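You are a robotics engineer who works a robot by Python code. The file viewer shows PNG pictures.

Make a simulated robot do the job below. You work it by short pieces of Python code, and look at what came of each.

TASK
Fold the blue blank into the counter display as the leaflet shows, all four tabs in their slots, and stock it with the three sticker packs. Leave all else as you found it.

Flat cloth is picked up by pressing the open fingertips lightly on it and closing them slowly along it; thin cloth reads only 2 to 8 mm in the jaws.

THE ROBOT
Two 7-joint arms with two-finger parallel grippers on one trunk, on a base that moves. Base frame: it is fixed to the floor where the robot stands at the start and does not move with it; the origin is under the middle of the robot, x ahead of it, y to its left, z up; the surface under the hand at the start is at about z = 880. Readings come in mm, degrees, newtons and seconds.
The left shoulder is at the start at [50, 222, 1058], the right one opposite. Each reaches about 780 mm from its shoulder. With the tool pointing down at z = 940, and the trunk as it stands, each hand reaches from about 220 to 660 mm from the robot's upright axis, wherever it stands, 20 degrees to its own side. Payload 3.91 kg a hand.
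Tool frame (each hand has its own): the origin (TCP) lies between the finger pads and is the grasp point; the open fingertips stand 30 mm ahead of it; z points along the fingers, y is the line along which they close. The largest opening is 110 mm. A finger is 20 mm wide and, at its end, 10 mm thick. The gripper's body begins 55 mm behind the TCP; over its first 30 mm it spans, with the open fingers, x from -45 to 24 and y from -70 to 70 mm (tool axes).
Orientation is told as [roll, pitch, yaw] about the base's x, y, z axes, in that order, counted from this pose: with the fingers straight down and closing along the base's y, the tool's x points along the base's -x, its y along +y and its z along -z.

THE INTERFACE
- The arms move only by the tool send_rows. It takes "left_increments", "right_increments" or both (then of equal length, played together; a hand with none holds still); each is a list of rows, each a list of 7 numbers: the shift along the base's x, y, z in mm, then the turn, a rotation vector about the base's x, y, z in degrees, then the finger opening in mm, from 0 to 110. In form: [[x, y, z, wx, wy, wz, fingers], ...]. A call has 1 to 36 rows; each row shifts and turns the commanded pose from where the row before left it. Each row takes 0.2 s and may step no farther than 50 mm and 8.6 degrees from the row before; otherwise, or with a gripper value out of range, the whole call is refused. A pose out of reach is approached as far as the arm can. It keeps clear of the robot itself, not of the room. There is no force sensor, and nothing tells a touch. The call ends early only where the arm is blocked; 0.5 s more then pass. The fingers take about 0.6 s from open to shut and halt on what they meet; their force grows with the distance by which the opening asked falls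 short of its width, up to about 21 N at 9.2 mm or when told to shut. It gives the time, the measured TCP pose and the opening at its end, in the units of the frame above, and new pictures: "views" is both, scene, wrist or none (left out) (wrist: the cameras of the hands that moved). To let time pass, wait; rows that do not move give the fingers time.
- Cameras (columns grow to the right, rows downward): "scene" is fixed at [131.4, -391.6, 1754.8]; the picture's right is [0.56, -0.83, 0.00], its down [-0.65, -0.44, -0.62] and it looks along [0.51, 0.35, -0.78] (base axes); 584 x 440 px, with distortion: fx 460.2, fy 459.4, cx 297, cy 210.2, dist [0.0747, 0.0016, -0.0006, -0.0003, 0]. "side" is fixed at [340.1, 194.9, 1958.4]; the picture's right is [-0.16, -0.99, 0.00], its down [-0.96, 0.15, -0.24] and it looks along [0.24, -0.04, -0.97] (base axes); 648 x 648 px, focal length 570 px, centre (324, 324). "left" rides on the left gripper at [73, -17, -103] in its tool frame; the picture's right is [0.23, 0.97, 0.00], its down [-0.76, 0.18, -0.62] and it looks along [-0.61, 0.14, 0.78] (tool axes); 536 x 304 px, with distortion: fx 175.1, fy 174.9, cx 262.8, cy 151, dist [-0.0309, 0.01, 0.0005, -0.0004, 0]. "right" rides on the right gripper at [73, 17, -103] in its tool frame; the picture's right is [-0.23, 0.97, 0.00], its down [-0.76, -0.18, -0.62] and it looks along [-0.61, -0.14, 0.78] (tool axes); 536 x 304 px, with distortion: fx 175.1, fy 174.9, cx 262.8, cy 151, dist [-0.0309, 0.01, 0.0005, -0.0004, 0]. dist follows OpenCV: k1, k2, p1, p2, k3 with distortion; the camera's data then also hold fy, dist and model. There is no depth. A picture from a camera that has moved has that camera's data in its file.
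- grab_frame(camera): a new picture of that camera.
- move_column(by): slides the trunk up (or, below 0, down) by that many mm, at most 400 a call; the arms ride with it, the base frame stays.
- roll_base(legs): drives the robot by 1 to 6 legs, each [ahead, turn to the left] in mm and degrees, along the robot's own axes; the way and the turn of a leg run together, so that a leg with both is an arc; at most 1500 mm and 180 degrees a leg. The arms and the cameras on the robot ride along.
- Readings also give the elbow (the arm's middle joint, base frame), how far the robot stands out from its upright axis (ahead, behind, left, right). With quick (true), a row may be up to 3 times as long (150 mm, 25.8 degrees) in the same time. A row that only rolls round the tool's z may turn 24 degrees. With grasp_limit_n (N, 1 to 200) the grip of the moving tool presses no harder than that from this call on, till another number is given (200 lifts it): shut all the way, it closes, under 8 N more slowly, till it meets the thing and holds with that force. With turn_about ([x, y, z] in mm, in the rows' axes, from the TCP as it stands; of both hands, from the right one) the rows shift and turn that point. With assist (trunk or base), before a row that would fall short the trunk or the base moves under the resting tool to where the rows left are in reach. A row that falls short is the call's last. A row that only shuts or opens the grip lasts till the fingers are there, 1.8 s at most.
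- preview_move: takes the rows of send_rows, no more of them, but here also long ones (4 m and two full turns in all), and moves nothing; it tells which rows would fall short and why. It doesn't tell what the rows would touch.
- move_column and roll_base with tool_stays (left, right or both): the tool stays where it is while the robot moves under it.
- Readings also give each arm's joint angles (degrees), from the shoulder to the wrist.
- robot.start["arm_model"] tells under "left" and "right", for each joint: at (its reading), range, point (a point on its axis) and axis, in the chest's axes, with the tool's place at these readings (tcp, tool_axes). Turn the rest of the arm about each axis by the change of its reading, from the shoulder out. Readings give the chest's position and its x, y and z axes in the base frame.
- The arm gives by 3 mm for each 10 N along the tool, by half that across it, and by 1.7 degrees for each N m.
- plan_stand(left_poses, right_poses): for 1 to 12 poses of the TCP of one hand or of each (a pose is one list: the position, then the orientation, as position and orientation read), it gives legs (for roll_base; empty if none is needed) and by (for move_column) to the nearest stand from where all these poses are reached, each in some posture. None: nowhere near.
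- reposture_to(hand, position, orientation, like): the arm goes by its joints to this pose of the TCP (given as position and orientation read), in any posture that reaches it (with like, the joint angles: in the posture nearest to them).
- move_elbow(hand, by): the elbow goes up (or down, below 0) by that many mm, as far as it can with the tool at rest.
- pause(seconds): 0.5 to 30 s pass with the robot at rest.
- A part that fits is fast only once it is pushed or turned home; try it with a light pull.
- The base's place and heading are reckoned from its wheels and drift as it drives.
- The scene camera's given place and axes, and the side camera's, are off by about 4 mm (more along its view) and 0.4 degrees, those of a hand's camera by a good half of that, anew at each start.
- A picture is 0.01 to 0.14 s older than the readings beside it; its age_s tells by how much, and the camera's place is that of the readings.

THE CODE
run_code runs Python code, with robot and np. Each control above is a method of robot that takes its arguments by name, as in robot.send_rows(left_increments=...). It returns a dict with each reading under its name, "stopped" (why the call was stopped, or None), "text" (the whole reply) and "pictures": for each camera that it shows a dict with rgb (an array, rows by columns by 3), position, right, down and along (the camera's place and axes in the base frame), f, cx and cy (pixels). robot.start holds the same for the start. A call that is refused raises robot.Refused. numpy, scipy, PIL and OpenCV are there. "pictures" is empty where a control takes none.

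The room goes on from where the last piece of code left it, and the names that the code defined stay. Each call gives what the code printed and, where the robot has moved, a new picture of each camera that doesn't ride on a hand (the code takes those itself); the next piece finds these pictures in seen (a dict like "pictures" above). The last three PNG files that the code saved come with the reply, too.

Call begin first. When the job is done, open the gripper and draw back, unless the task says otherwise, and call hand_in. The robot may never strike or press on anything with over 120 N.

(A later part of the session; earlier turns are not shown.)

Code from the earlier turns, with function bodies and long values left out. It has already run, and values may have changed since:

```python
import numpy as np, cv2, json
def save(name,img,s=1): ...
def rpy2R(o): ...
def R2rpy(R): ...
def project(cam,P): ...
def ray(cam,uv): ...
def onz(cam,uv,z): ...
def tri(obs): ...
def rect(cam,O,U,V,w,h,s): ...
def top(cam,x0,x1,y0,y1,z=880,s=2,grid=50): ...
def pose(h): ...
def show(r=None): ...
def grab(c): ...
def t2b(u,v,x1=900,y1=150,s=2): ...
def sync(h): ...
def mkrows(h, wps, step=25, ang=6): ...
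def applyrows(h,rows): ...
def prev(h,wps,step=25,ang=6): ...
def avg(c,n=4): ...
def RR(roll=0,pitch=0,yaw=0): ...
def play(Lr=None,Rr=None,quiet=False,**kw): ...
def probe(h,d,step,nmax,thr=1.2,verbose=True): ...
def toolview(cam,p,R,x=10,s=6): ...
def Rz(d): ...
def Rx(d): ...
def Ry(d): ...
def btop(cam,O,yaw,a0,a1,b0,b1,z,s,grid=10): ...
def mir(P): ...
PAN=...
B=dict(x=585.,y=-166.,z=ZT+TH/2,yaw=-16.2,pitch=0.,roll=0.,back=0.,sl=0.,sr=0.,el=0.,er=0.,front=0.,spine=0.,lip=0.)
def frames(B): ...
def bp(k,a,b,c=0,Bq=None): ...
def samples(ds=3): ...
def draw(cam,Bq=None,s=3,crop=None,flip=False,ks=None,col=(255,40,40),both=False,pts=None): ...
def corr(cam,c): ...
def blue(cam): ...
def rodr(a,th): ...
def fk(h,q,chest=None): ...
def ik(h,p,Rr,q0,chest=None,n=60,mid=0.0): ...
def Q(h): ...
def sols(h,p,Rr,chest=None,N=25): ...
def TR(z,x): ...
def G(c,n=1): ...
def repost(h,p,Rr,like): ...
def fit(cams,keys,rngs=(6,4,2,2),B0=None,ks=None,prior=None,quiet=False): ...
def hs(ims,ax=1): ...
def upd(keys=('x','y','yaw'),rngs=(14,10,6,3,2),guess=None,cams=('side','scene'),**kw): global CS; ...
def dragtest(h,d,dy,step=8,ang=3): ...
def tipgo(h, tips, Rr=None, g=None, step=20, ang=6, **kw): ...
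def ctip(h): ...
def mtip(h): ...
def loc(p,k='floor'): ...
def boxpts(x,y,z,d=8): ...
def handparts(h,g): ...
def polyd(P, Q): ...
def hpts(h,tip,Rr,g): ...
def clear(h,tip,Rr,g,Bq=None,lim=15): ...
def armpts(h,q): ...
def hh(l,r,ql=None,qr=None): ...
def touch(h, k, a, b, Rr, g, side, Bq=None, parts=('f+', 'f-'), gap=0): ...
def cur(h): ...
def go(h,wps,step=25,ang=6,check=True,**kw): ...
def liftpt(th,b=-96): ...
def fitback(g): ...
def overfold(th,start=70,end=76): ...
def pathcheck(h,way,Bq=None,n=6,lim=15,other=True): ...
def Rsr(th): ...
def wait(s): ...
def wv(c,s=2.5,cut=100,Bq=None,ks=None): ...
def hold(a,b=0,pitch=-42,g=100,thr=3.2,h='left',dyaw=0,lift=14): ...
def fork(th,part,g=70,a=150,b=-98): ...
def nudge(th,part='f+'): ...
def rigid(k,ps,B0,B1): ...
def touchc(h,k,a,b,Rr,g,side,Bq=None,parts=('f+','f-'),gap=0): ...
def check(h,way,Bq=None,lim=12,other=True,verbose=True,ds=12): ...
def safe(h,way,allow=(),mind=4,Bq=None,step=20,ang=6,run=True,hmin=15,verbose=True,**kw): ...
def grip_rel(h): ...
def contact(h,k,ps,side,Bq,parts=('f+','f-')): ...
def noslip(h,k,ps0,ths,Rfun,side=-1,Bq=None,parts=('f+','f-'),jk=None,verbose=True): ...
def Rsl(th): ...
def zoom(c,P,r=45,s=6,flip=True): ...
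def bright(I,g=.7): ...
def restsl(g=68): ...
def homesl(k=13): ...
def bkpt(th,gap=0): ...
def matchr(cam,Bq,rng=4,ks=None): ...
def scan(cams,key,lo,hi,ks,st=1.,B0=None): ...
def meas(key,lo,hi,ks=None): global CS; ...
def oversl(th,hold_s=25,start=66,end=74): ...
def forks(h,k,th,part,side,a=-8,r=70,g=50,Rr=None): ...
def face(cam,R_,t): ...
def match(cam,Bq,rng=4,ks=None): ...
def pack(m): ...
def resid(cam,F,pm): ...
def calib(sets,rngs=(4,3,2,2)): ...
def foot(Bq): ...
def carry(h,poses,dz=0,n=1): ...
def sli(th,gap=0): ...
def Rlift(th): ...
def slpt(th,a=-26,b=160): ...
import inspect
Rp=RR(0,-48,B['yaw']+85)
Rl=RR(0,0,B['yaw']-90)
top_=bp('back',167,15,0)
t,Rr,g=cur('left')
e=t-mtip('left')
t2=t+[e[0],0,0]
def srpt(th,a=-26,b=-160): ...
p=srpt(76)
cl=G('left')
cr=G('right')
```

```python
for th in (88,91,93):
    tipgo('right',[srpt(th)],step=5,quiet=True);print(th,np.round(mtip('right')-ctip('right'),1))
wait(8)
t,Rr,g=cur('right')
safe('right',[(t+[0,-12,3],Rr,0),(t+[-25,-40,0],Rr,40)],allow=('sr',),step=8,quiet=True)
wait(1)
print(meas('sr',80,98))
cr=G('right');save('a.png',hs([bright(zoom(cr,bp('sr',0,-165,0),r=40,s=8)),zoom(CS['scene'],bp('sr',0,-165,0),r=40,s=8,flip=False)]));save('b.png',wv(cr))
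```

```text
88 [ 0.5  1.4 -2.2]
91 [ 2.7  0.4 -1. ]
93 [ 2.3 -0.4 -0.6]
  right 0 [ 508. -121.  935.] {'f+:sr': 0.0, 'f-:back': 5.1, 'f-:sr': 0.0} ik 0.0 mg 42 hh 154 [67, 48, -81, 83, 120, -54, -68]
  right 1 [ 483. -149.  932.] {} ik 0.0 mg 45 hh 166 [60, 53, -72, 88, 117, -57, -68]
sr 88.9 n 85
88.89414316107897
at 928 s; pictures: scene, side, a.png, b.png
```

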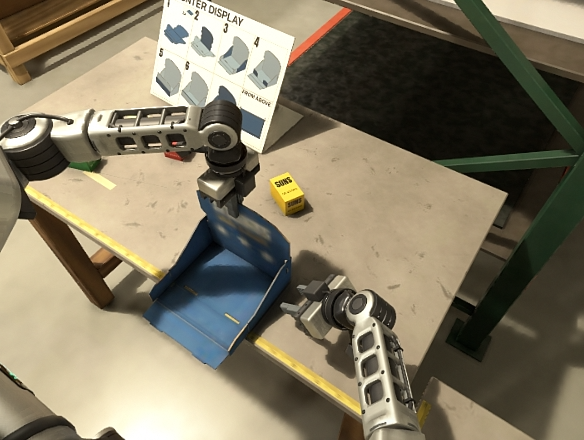

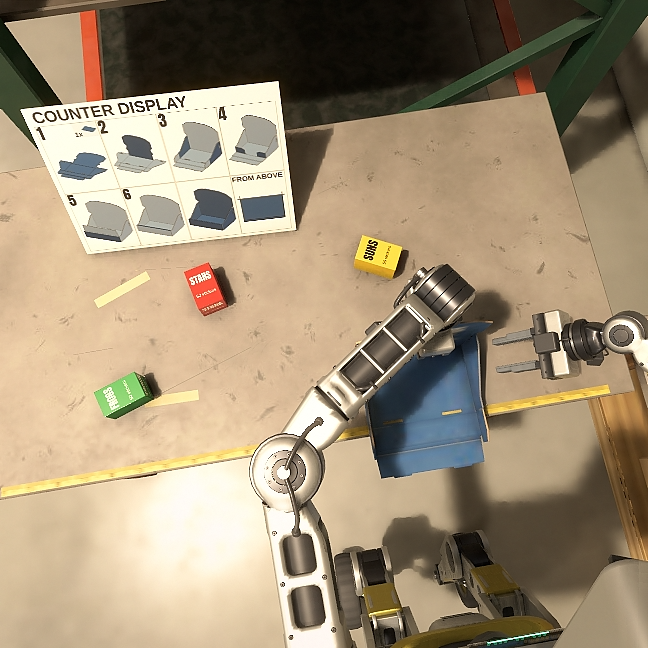

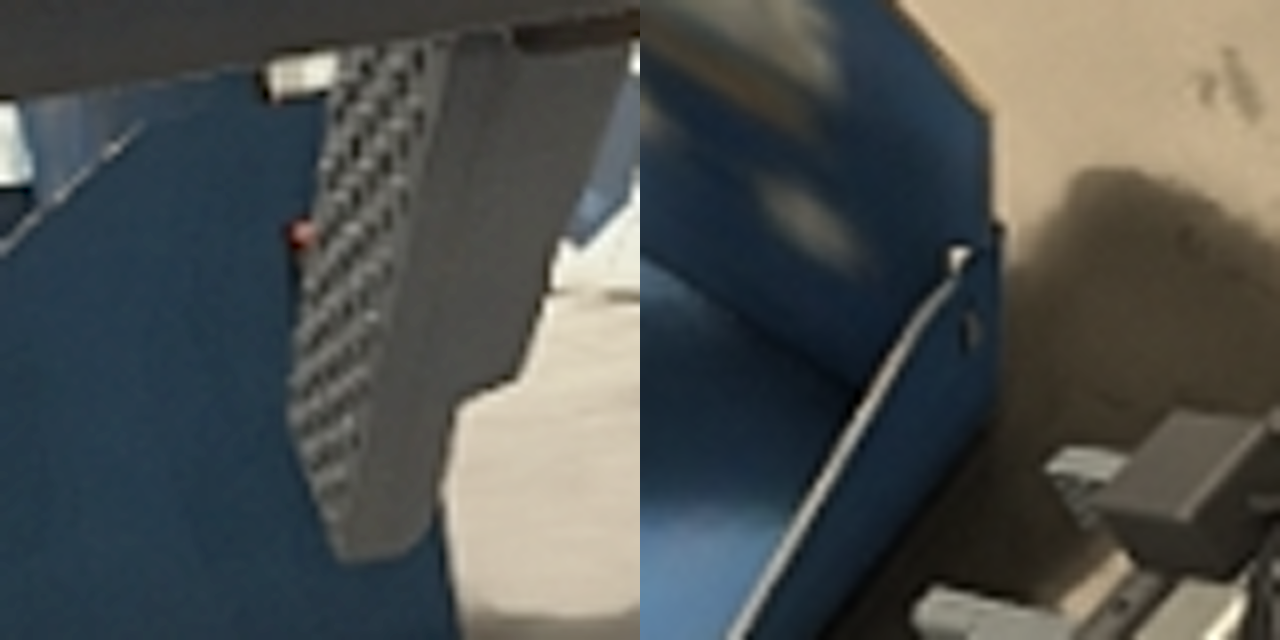

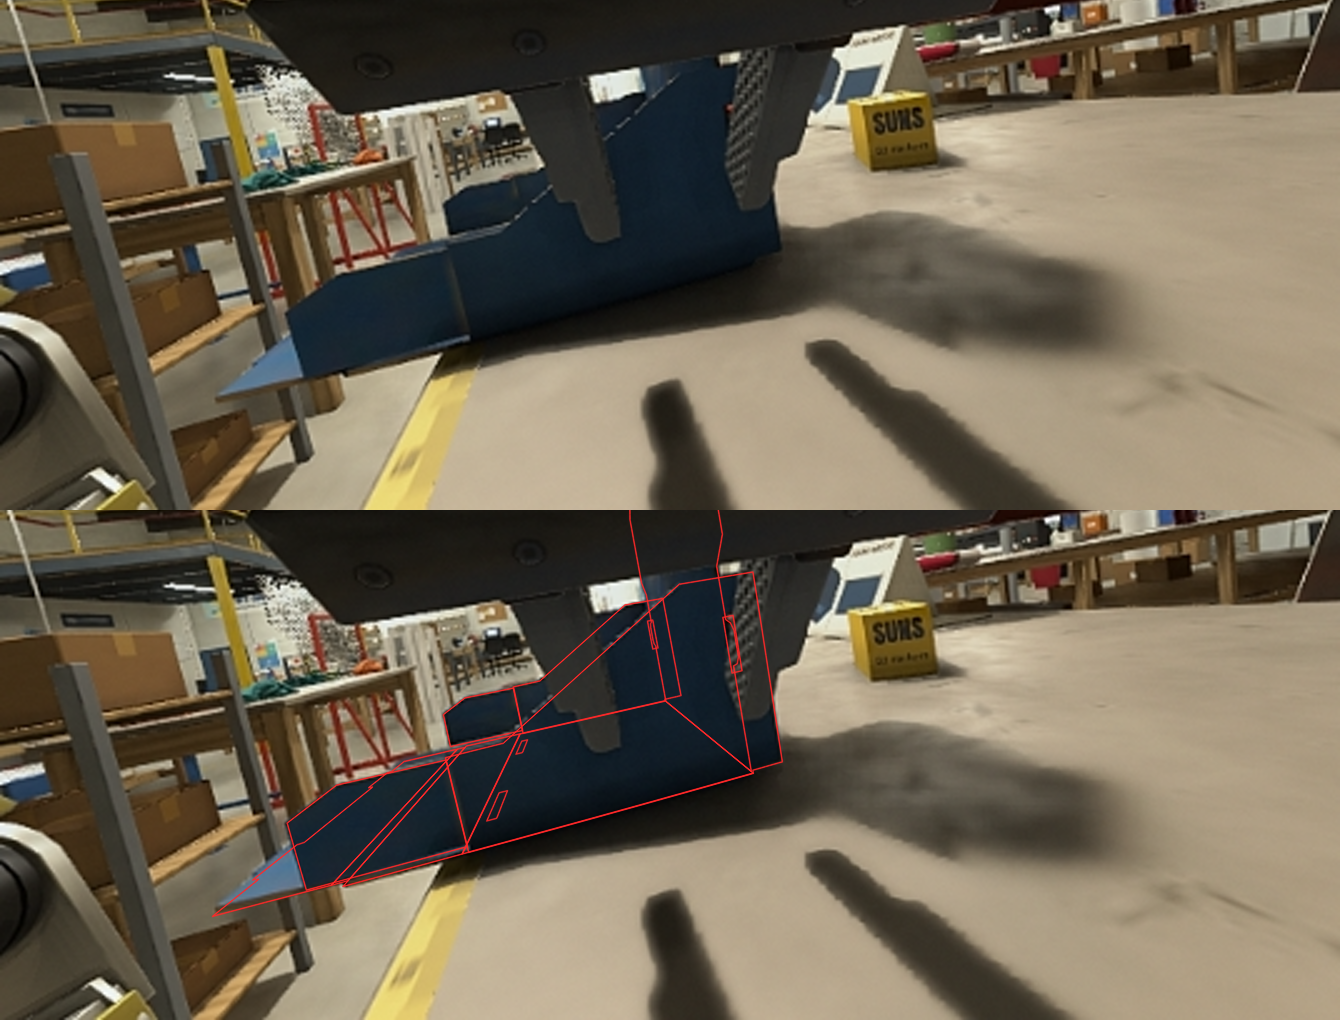

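```python
upd(('x','y','yaw'),rngs=(4,3,2),ks=['floor','front','lip','spine','sl','sr','el','er'])
print(PAN['er'],PAN['lip'],PAN['front'],PAN['spine'])
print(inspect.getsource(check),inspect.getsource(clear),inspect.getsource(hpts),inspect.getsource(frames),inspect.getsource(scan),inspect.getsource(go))
```

```text
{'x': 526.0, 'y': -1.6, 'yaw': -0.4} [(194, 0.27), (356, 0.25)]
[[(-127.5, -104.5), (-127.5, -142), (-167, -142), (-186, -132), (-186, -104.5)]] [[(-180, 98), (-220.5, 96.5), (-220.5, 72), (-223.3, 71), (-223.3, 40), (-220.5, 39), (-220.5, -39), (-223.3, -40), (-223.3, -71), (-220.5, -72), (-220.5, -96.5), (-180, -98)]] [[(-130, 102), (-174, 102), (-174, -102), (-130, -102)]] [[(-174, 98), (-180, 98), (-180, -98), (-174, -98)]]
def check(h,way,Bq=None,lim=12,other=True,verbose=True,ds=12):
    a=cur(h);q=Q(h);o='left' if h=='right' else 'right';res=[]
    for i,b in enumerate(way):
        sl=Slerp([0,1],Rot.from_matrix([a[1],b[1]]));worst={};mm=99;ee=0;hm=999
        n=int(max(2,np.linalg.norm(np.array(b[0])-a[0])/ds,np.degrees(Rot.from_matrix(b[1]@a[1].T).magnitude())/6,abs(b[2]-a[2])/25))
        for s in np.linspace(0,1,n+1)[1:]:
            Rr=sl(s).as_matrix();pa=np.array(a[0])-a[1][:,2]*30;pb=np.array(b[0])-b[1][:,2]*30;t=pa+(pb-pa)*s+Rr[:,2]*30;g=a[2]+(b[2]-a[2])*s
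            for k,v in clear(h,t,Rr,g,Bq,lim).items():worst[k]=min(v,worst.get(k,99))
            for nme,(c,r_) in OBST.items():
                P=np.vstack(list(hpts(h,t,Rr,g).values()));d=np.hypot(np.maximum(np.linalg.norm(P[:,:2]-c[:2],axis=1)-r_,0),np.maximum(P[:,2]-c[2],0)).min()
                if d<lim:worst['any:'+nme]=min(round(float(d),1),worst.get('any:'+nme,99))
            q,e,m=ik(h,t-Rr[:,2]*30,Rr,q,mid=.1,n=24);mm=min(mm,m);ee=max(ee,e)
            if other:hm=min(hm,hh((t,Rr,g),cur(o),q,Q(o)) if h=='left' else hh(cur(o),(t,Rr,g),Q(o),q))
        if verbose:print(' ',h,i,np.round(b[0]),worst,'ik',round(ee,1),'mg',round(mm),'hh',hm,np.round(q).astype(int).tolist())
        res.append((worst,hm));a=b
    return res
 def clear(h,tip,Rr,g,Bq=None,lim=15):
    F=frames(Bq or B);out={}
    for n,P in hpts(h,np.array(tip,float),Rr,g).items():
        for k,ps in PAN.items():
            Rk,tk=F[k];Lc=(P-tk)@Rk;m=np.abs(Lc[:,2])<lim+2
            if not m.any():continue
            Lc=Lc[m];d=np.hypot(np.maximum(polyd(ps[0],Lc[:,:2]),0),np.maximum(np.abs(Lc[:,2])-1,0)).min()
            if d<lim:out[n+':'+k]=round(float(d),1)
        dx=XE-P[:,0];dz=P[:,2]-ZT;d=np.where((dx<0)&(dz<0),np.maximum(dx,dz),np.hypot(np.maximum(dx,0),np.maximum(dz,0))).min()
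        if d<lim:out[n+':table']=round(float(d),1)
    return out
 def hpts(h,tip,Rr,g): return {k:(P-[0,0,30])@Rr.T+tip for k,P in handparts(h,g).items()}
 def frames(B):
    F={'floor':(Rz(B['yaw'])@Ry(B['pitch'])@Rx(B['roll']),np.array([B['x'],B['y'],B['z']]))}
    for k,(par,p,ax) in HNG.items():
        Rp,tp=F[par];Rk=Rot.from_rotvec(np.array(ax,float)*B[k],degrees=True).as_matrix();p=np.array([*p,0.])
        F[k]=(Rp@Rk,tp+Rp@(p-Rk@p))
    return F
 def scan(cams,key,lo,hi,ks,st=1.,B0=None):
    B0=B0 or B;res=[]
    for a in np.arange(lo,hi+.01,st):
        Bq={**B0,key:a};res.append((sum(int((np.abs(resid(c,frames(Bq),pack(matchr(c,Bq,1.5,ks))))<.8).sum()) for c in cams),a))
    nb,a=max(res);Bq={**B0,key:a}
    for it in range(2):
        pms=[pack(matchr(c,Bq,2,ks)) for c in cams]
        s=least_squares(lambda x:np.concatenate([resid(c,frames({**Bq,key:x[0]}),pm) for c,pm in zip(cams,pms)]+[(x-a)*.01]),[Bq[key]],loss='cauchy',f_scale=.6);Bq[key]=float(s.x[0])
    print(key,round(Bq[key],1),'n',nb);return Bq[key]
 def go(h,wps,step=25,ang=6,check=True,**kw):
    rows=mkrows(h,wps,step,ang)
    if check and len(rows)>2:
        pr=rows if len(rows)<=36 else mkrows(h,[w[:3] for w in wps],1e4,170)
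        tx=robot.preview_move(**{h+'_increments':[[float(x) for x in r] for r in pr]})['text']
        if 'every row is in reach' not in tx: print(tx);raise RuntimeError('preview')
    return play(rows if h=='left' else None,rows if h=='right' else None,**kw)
at 928 s; pictures: none, as the robot has not moved
```

```python
def earpath(h,k,Rfun,ths,r=40,hz=17,Bq=None):
    Bq=Bq or B;sg=1 if k=='el' else -1;out=[]
    for th in ths:
        Rr=Rfun(th);Bt={**Bq,k:th}
        Rk,tk=frames(Bt)[k]
        # tip centre offset from the ear face; finger side touches
        tp=touch(h,k,-127.5-r,sg*(102+hz),Rr,0,-1,Bt);out.append((tp,Rr,0))
    return out
for yaw,pit in ((60,0),(90,0),(30,0),(60,-20),(75,-25)):
    print(yaw,pit)
    q=Q('right')
    for th,p in zip((0,45,90,115),earpath('right','er',lambda t:RR(0,pit,yaw),(0,45,90,115))):
        q,e,m=ik('right',p[0]-p[1][:,2]*30,p[1],q,mid=.1,n=60)
        print('  ',th,np.round(p[0]),clear('right',*p,{**B,'er':th},lim=10),round(e,1),round(m),np.round(q).astype(int),hh(cur('left'),p,Q('left'),q))
```

```text
60 0
   0 [ 358. -118.  898.] {'f+:er': 0.2, 'f-:er': 5.1} 0.0 27 [  84   38 -104  117   78  -77   21] 83
   45 [360. -84. 899.] {'f+:er': 2.8, 'f-:er': 0.2} 0.0 30 [  82   32 -100  114   77  -79   24] 55
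   90 [383. -63. 899.] {'f+:er': 8.8, 'f-:er': 0.1} 0.0 35 [ 81  27 -99 107  79 -80  21] 23
   115 [404. -62. 899.] {'f-:er': 0.2} 0.0 35 [ 81  26 -98 102  80 -80  17] 11
90 0
   0 [ 358. -114.  898.] {'f+:er': 0.3, 'f-:er': 0.2} 0.0 27 [  84   37 -104  117   78  -77   -9] 71
   45 [359. -86. 899.] {'f+:er': 7.3, 'f-:er': 0.1} 0.0 30 [  82   32 -100  114   77  -79   -6] 58
   90 [387. -63. 899.] {'f-:er': 0.1} 0.0 35 [ 81  27 -99 106  79 -80  -9] 29
   115 [402. -61. 899.] {'f+:er': 9.2, 'f-:er': 0.2} 0.0 35 [ 81  26 -98 102  79 -80 -12] 14
30 0
   0 [ 358. -118.  898.] {'f+:er': 0.2, 'f-:er': 8.8} 0.0 27 [  84   38 -104  117   78  -77   51] 88
   45 [360. -84. 899.] {'f+:er': 0.1, 'f-:er': 2.6} 0.0 30 [  81   32 -100  114   77  -79   54] 67
   90 [383. -63. 899.] {'f+:er': 5.2, 'f-:er': 0.1} 0.0 35 [ 81  27 -99 107  79 -80  51] 37
   115 [401. -60. 899.] {'f+:er': 8.4, 'f-:er': 0.1} 0.0 35 [ 81  26 -98 102  79 -80  48] 19
60 -20
   0 [ 358. -117.  898.] {'f+:er': 0.2, 'f-:er': 5.1} 0.0 17 [  76   54 -100  127   64  -60   19] 153
   45 [360. -84. 899.] {'f+:er': 2.8, 'f-:er': 0.2} 0.0 19 [ 71  47 -94 125  62 -65  22] 127
   90 [384. -63. 899.] {'f+:er': 8.8, 'f-:er': 0.1} 0.0 25 [ 69  42 -90 119  63 -67  20] 98
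   115 [404. -62. 899.] {'f-:er': 0.1} 0.0 29 [ 68  40 -87 115  65 -67  16] 88
75 -25
   0 [ 358. -115.  898.] {'f+:er': 0.1, 'f-:er': 2.7} 0.0 20 [ 75  57 -99 124  73 -52  -6] 152
   45 [360. -84. 899.] {'f+:er': 5.2, 'f-:er': 0.1} 0.0 21 [ 69  51 -92 123  69 -57  -1] 127
   90 [385. -63. 899.] {'f+:er': 9.8, 'f-:er': 0.2} 0.0 27 [ 67  45 -88 117  70 -60  -3] 103
   115 [398. -59. 899.] {'f-:er': 0.5} 0.0 30 [ 66  43 -85 114  71 -61  -5] 95
at 928 s; pictures: none, as the robot has not moved
```

```python
Re=RR(0,-25,75)
p0=earpath('right','er',lambda t:Re,(0,),r=38)[0]
ths=list(range(10,111,10))
EP=noslip('right','er',p0,[0]+ths,lambda t:Re)
t,Rr,g=cur('right')
safe('right',[(np.array([440,-170,935.]),Re,0),(p0[0]+[0,-25,8],Re,0),(p0[0]+[0,-5,0],Re,0)],quiet=True)
tipgo('right',EP[:7],step=8,quiet=True)
B['er']=60
cr=G('right');save('b.png',wv(cr));save('a.png',draw(G('side'),s=3,crop='auto',both=True))
```

```text
0 [ 360. -115.  898.] on panel [-173. -123.] {'f+:er': 0.2, 'f-:er': 2.7}
10 [ 360. -107.  898.] on panel [-173. -123.] {'f+:er': 0.2, 'f-:er': 1.0}
20 [ 361. -101.  899.] on panel [-171. -123.] {'f+:er': 1.1, 'f-:er': 0.2}
30 [363. -97. 899.] on panel [-153. -123.] {'f+:er': 2.8, 'f+:front': 11.9, 'f-:er': 0.2}
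40 [366. -94. 899.] on panel [-153. -123.] {'f+:er': 4.4, 'f+:front': 11.9, 'f-:er': 0.2, 'f-:front': 11.9}
50 [369. -90. 899.] on panel [-153. -123.] {'f+:er': 5.9, 'f-:er': 0.2}
60 [372. -88. 899.] on panel [-153. -123.] {'f+:er': 7.3, 'f-:er': 0.2}
70 [376. -86. 899.] on panel [-153. -123.] {'f+:er': 8.4, 'f-:er': 0.1}
80 [380. -84. 899.] on panel [-153. -123.] {'f+:er': 9.2, 'f-:sr': 8.1, 'f-:er': 0.2}
90 [385. -84. 899.] on panel [-153. -123.] {'f+:er': 9.8, 'f-:sr': 4.3, 'f-:er': 0.1}
100 [389. -84. 899.] on panel [-153. -123.] {'f+:er': 10.1, 'f-:sr': 1.2, 'f-:er': 0.1}
110 [391. -84. 899.] on panel [-151. -125.] {'f+:sr': 10.9, 'f+:er': 10.1, 'f-:sr': 1.0, 'f-:er': 0.1}
  right 0 [ 440. -170.  935.] {} ik 0.0 mg 36 hh 164 [79, 58, -92, 108, 93, -58, -29]
  right 1 [ 360. -140.  906.] {} ik 0.0 mg 19 hh 165 [67, 62, -88, 125, 76, -57, -13]
  right 2 [ 360. -120.  898.] {'f+:er': 5.1, 'f-:er': 7.7} ik 0.0 mg 20 hh 155 [64, 58, -87, 124, 72, -58, -9]
at 932 s; pictures: scene, side, b.png, a.png
```

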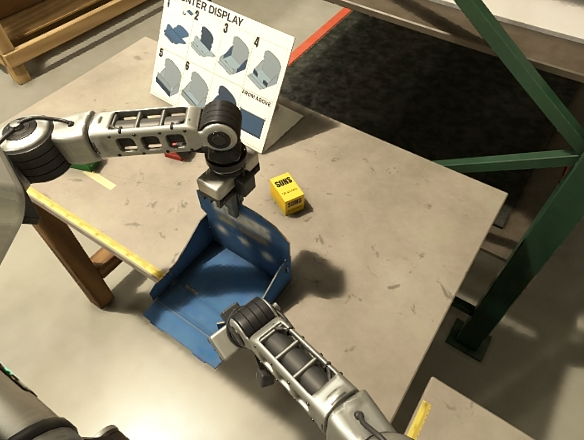

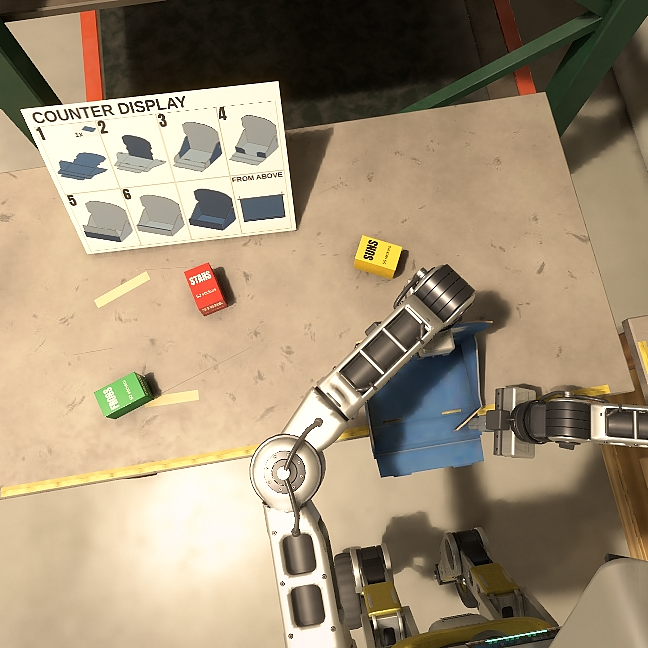

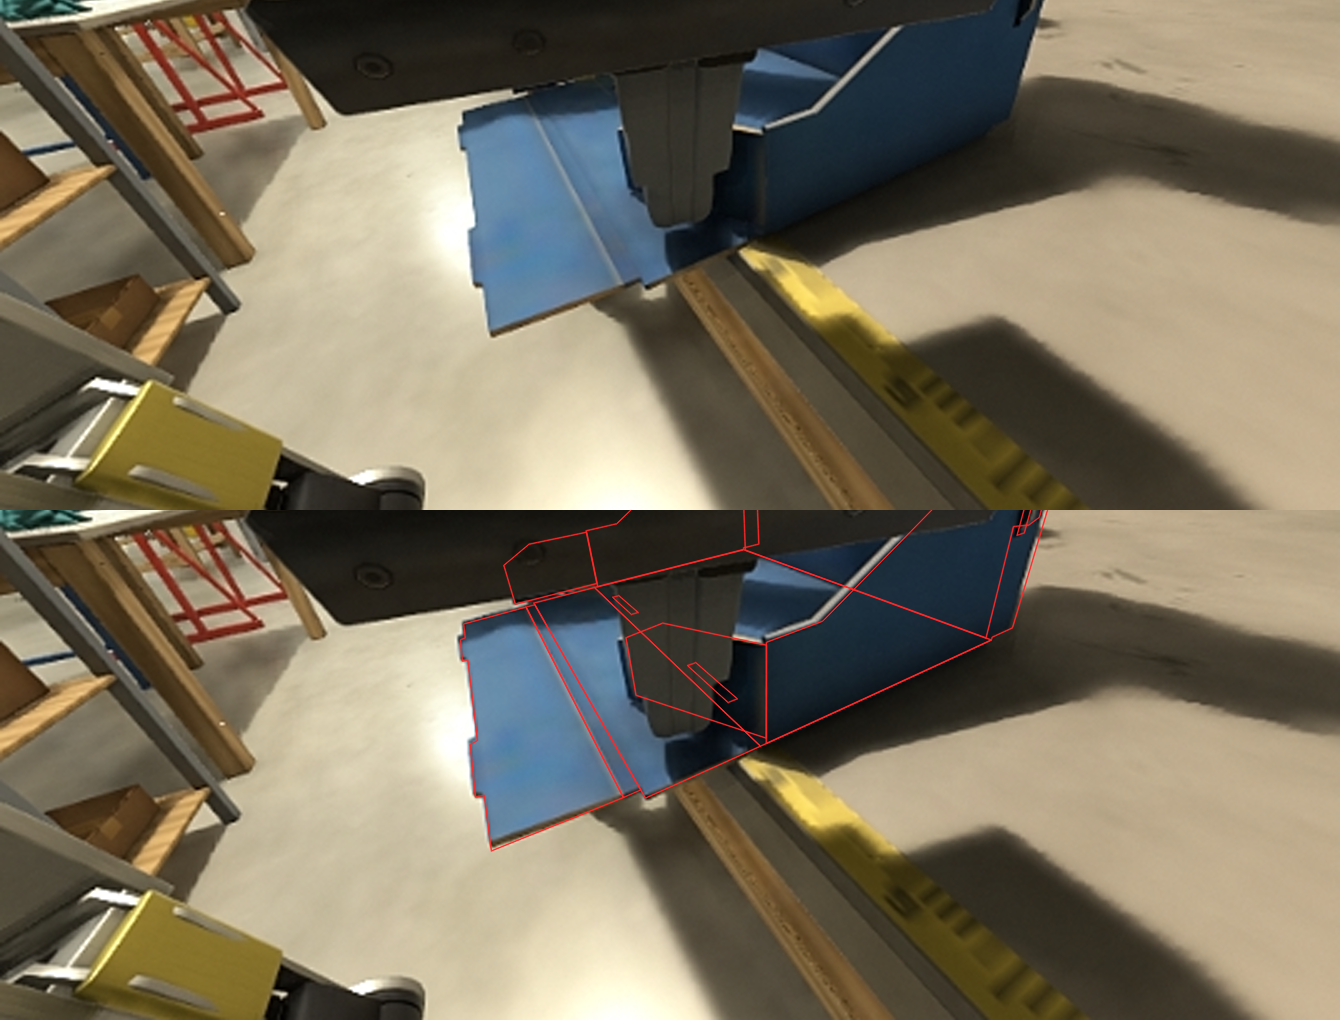

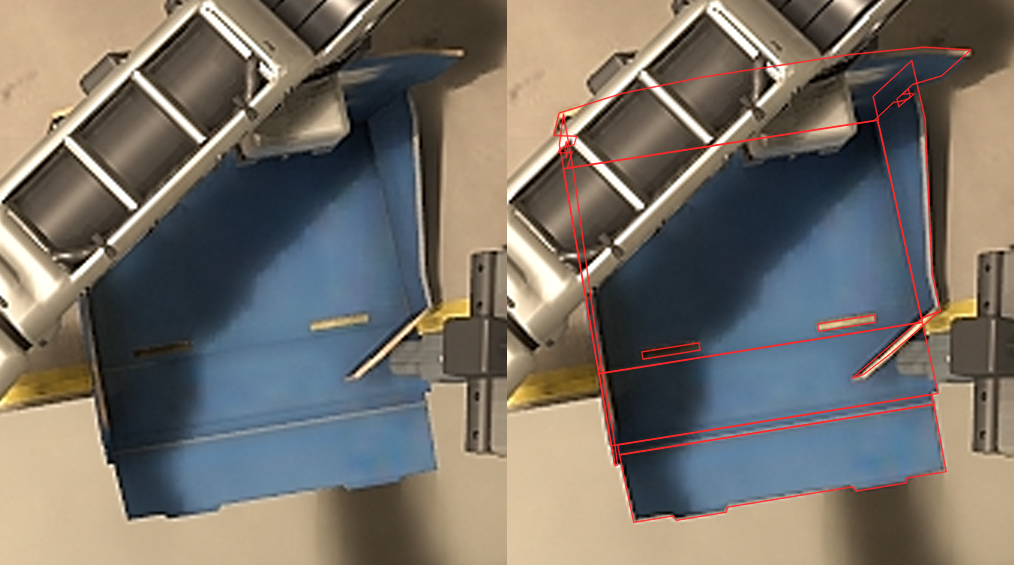

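```python
W=[earpath('right','er',lambda t:Re,(th,),r=r)[0] for th,r in ((68,27),(76,31),(84,35),(92,38),(100,40),(106,40),(111,40))]
for w,th in zip(W,(68,76,84,92,100,106,111)):print(th,np.round(w[0]),clear('right',*w,{**B,'er':th},lim=10))
tipgo('right',W,step=6,quiet=True)
print(mtip('right')-ctip('right'))
upd(('x','y','yaw'),rngs=(4,3,2),ks=['floor','front','lip','spine'])
print(meas('er',95,125))
cr=G('right');save('b.png',wv(cr));save('a.png',draw(CS['side'],s=3,crop='auto',both=True))
```

```text
68 [374. -83. 899.] {'f+:er': 8.2, 'f-:er': 0.1}
76 [377. -76. 899.] {'f+:er': 8.9, 'f-:er': 0.1}
84 [381. -70. 899.] {'f+:er': 9.5, 'f-:er': 0.1}
92 [386. -65. 899.] {'f+:er': 9.9, 'f-:er': 0.1}
100 [392. -61. 899.] {'f-:er': 0.5}
106 [394. -60. 899.] {'f-:er': 0.5}
111 [396. -59. 899.] {'f-:er': 0.5}
[ 1.54887909  1.7948524  -0.74263458]
{'x': 527.9, 'y': -2.1, 'yaw': -0.3} [(97, 0.27), (130, 0.2)]
er 106.1 n 7
106.12292484607488
at 935 s; pictures: scene, side, b.png, a.png
```

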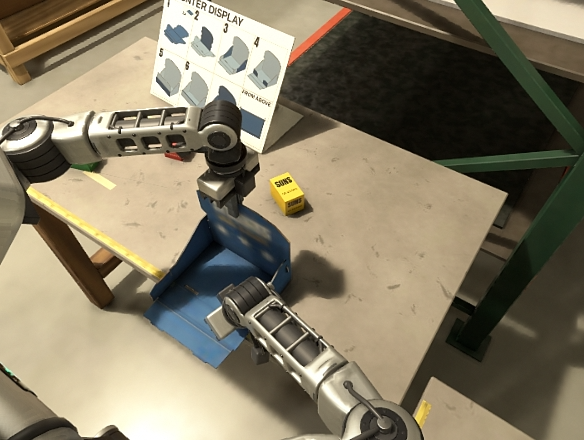

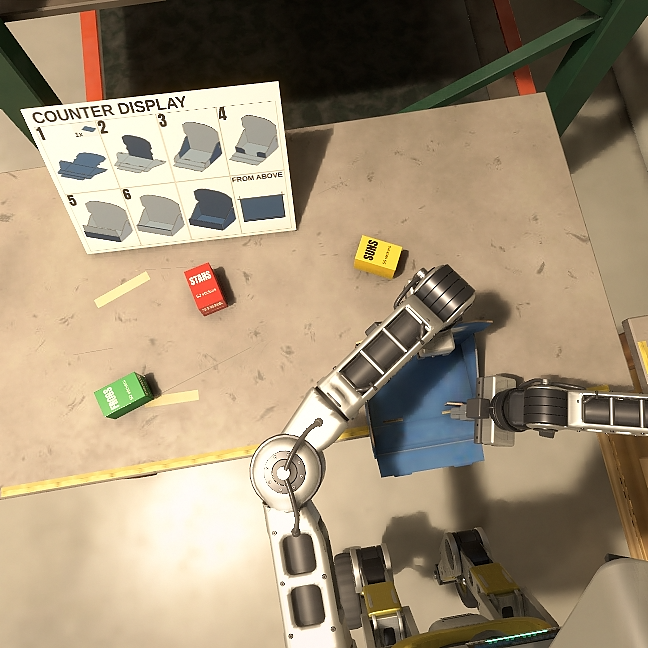

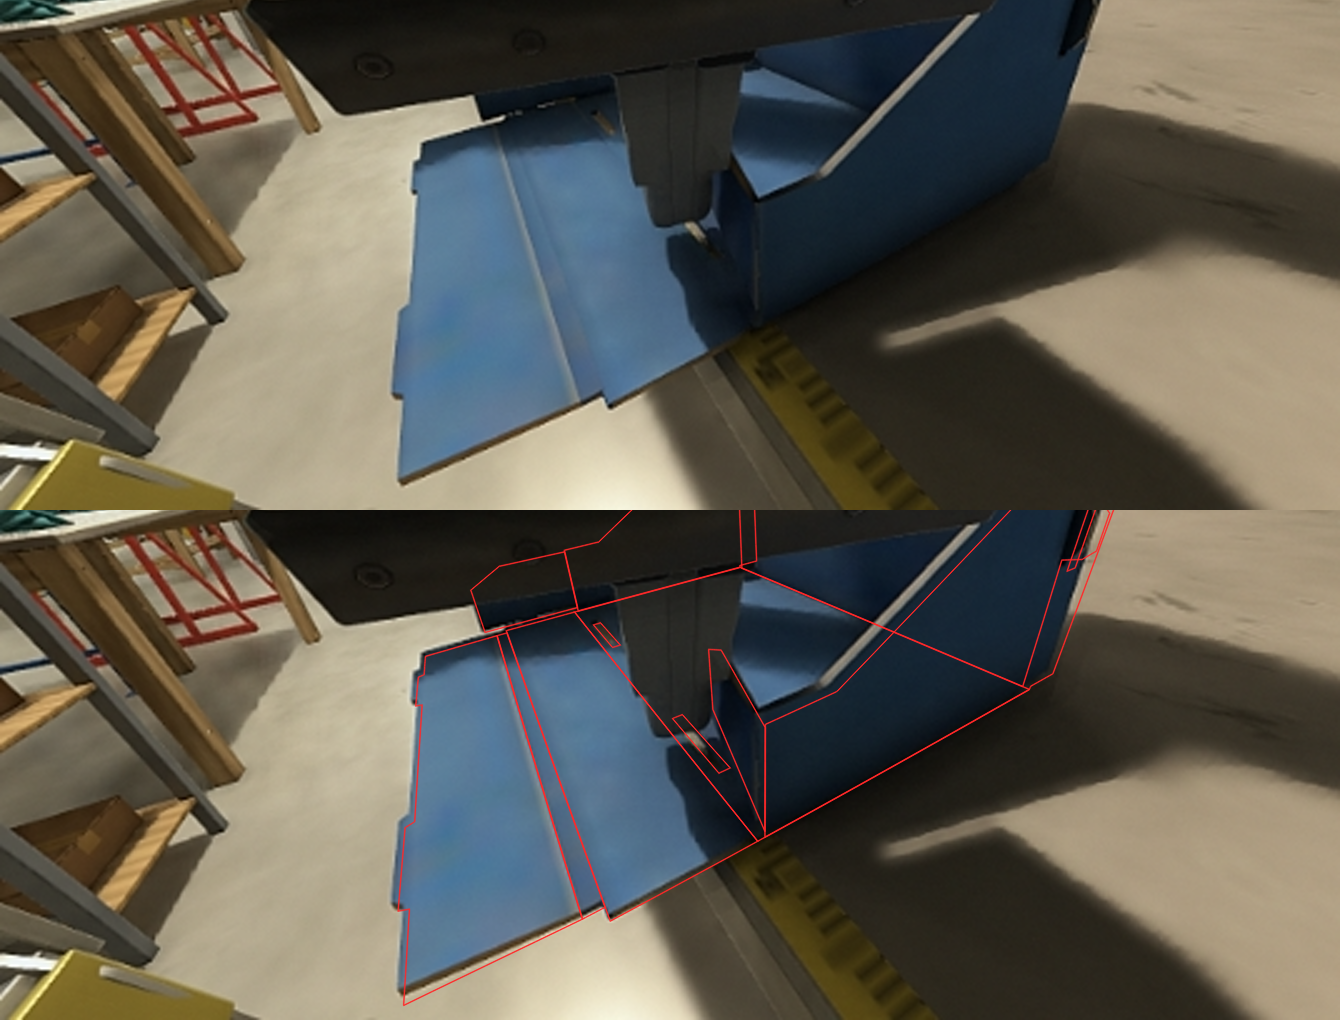

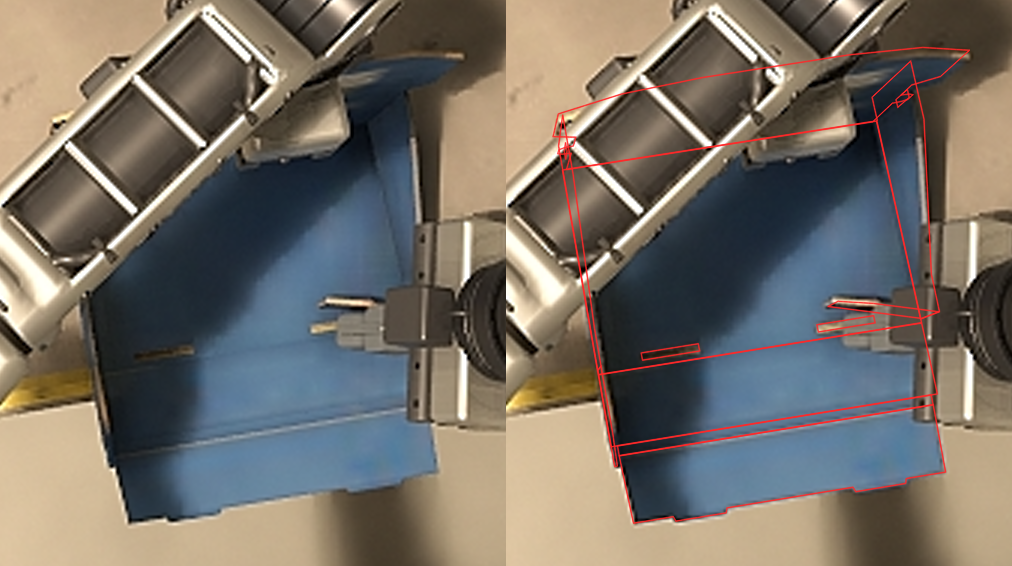

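```python
t,Rr,g=cur('right')
tipgo('right',[(t+[3,0,0],Rr,0)],quiet=True)
print(meas('er',95,125))
wait(28)
print(meas('er',95,125))
t,Rr,g=cur('right')
tipgo('right',[(t+[-8,-1,0],Rr,0),(t+[-18,-3,0],Rr,0),(t+[-35,-5,5],Rr,0)],step=4,quiet=True)
wait(2)
upd(('x','y','yaw'),rngs=(4,3,2),ks=['floor','front','lip','spine'])
print(meas('er',60,110))
cr=G('right');save('b.png',wv(cr));save('a.png',draw(CS['side'],s=3,crop='auto',both=True))
```

```text
er 114.2 n 8
114.23223991684036
er 114.5 n 8
114.52197360361558
{'x': 527.4, 'y': -1.7, 'yaw': -0.2} [(127, 0.41), (116, 0.09)]
er 90.2 n 16
90.21788972439705
at 968 s; pictures: scene, side, b.png, a.png
```

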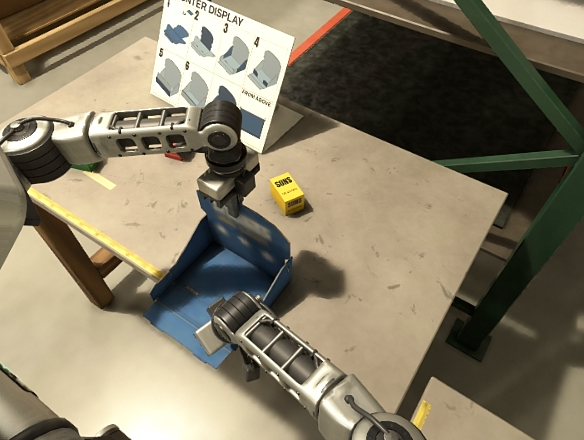

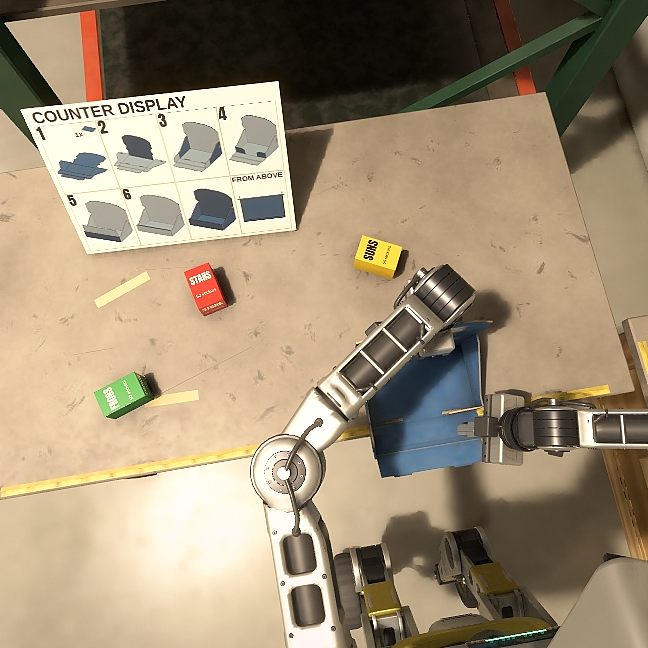

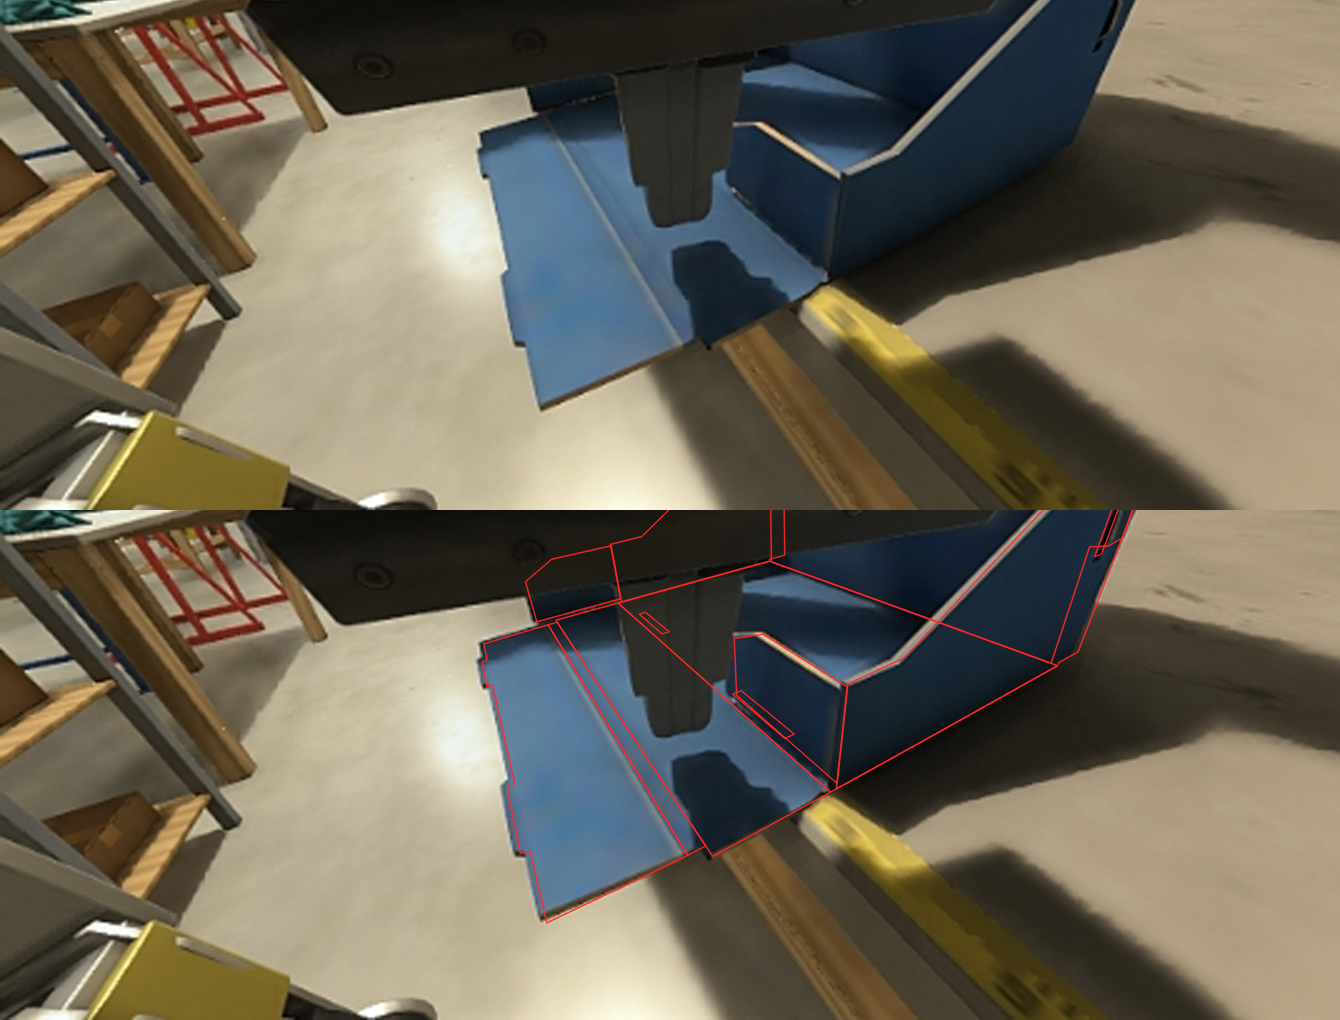

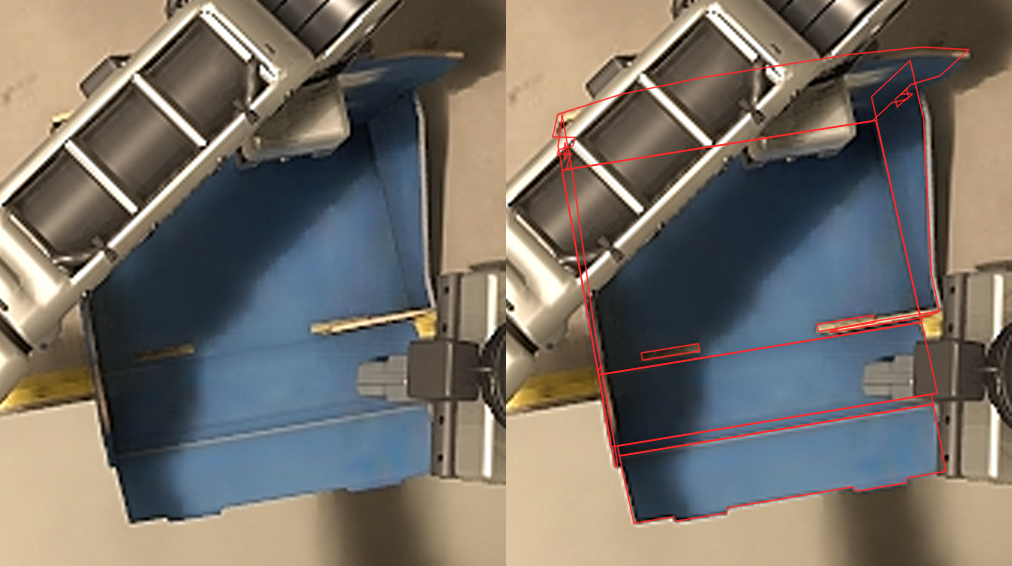

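```python
t,Rr,g=cur('right')
safe('right',[(t+[-3,-5,45],Rr,0),(np.array([420,-190,990.]),Rr,0)],quiet=True)
t,Rr,g=cur('left')
tipgo('left',[(t+[0,0,1],Rr,12),(t+[0,0,1],Rr,30)],quiet=True);wait(.5)
Rel=RR(0,-25,-75)
safe('left',[(t+[0,0,60],Rr,30),(t+[-15,130,62],Rr,20),(np.array([440,190,1010.]),Rel,0),(np.array([400,170,950.]),Rel,0)],allow=('back',),quiet=True)
upd(('x','y','yaw','back'),rngs=(5,3,2))
print(meas('sl',80,98),meas('sr',80,98),meas('er',70,110));print(B)
Rh=RR(0,0,B['yaw']+90);top_=bp('back',167,-15,0)
safe('right',[(np.array([505,-160,1115.]),Rh,30),(top_+[0,0,62],Rh,30),(top_,Rh,30)],allow=('back',),quiet=True)
print(mtip('right')-ctip('right'))
save('a.png',hs([draw(CS['side'],s=3,crop='auto',both=True),draw(CS['scene'],s=3,crop='auto',both=True)],0));save('b.png',wv(G('right')))
```

```text
right 0 [361. -69. 949.] {} ik 0.0 mg 18 hh 91 [84, 49, -96, 126, 79, -59, 4]
  right 1 [ 420. -190.  990.] {} ik 0.0 mg 18 hh 96 [79, 65, -81, 114, 97, -69, -28]
  left 0 [ 528.   13. 1108.] {} ik 0.0 mg 20 hh 170 [105, 5, -94, 58, 104, -95, -37]
  left 1 [ 513.  143. 1110.] {} ik 0.0 mg 21 hh 199 [110, 28, -101, 78, 107, -92, -42]
  left 2 [ 440.  190. 1010.] {} ik 0.0 mg 25 hh 301 [87, 63, -89, 110, 100, -67, -30]
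  left 3 [400. 170. 950.] {} ik 0.0 mg 26 hh 318 [74, 64, -87, 118, 89, -60, -24]
{'x': 526.0, 'y': -2.0, 'yaw': -0.3, 'back': 90.8} [(310, 0.35), (446, 0.23)]
sl 88.6 n 57
sr 88.3 n 78
er 90.6 n 34
88.6324098597469 88.26898146632146 90.63410565110638
{'x': 525.9553795444684, 'y': -2.0309268925394086, 'z': 881.55, 'yaw': -0.2723067284229442, 'pitch': 0, 'roll': 0, 'back': 90.82159119889477, 'sl': 88.6324098597469, 'sr': 88.26898146632146, 'el': 0.0, 'er': 90.63410565110638, 'front': 0, 'spine': 0.0, 'lip': 0.0}
  right 0 [ 505. -160. 1115.] {} ik 0.0 mg 21 hh 309 [110, 32, -99, 80, 106, -94, -42]
  right 1 [ 523.  -17. 1111.] {} ik 0.0 mg 21 hh 195 [108, 6, -99, 60, 109, -93, -37]
  right 2 [ 523.  -17. 1049.] {} ik 0.0 mg 23 hh 169 [101, 8, -99, 64, 103, -88, -35]
[ 0.7092132   1.41466506 -0.83264822]
at 981 s; pictures: scene, side, a.png, b.png
```

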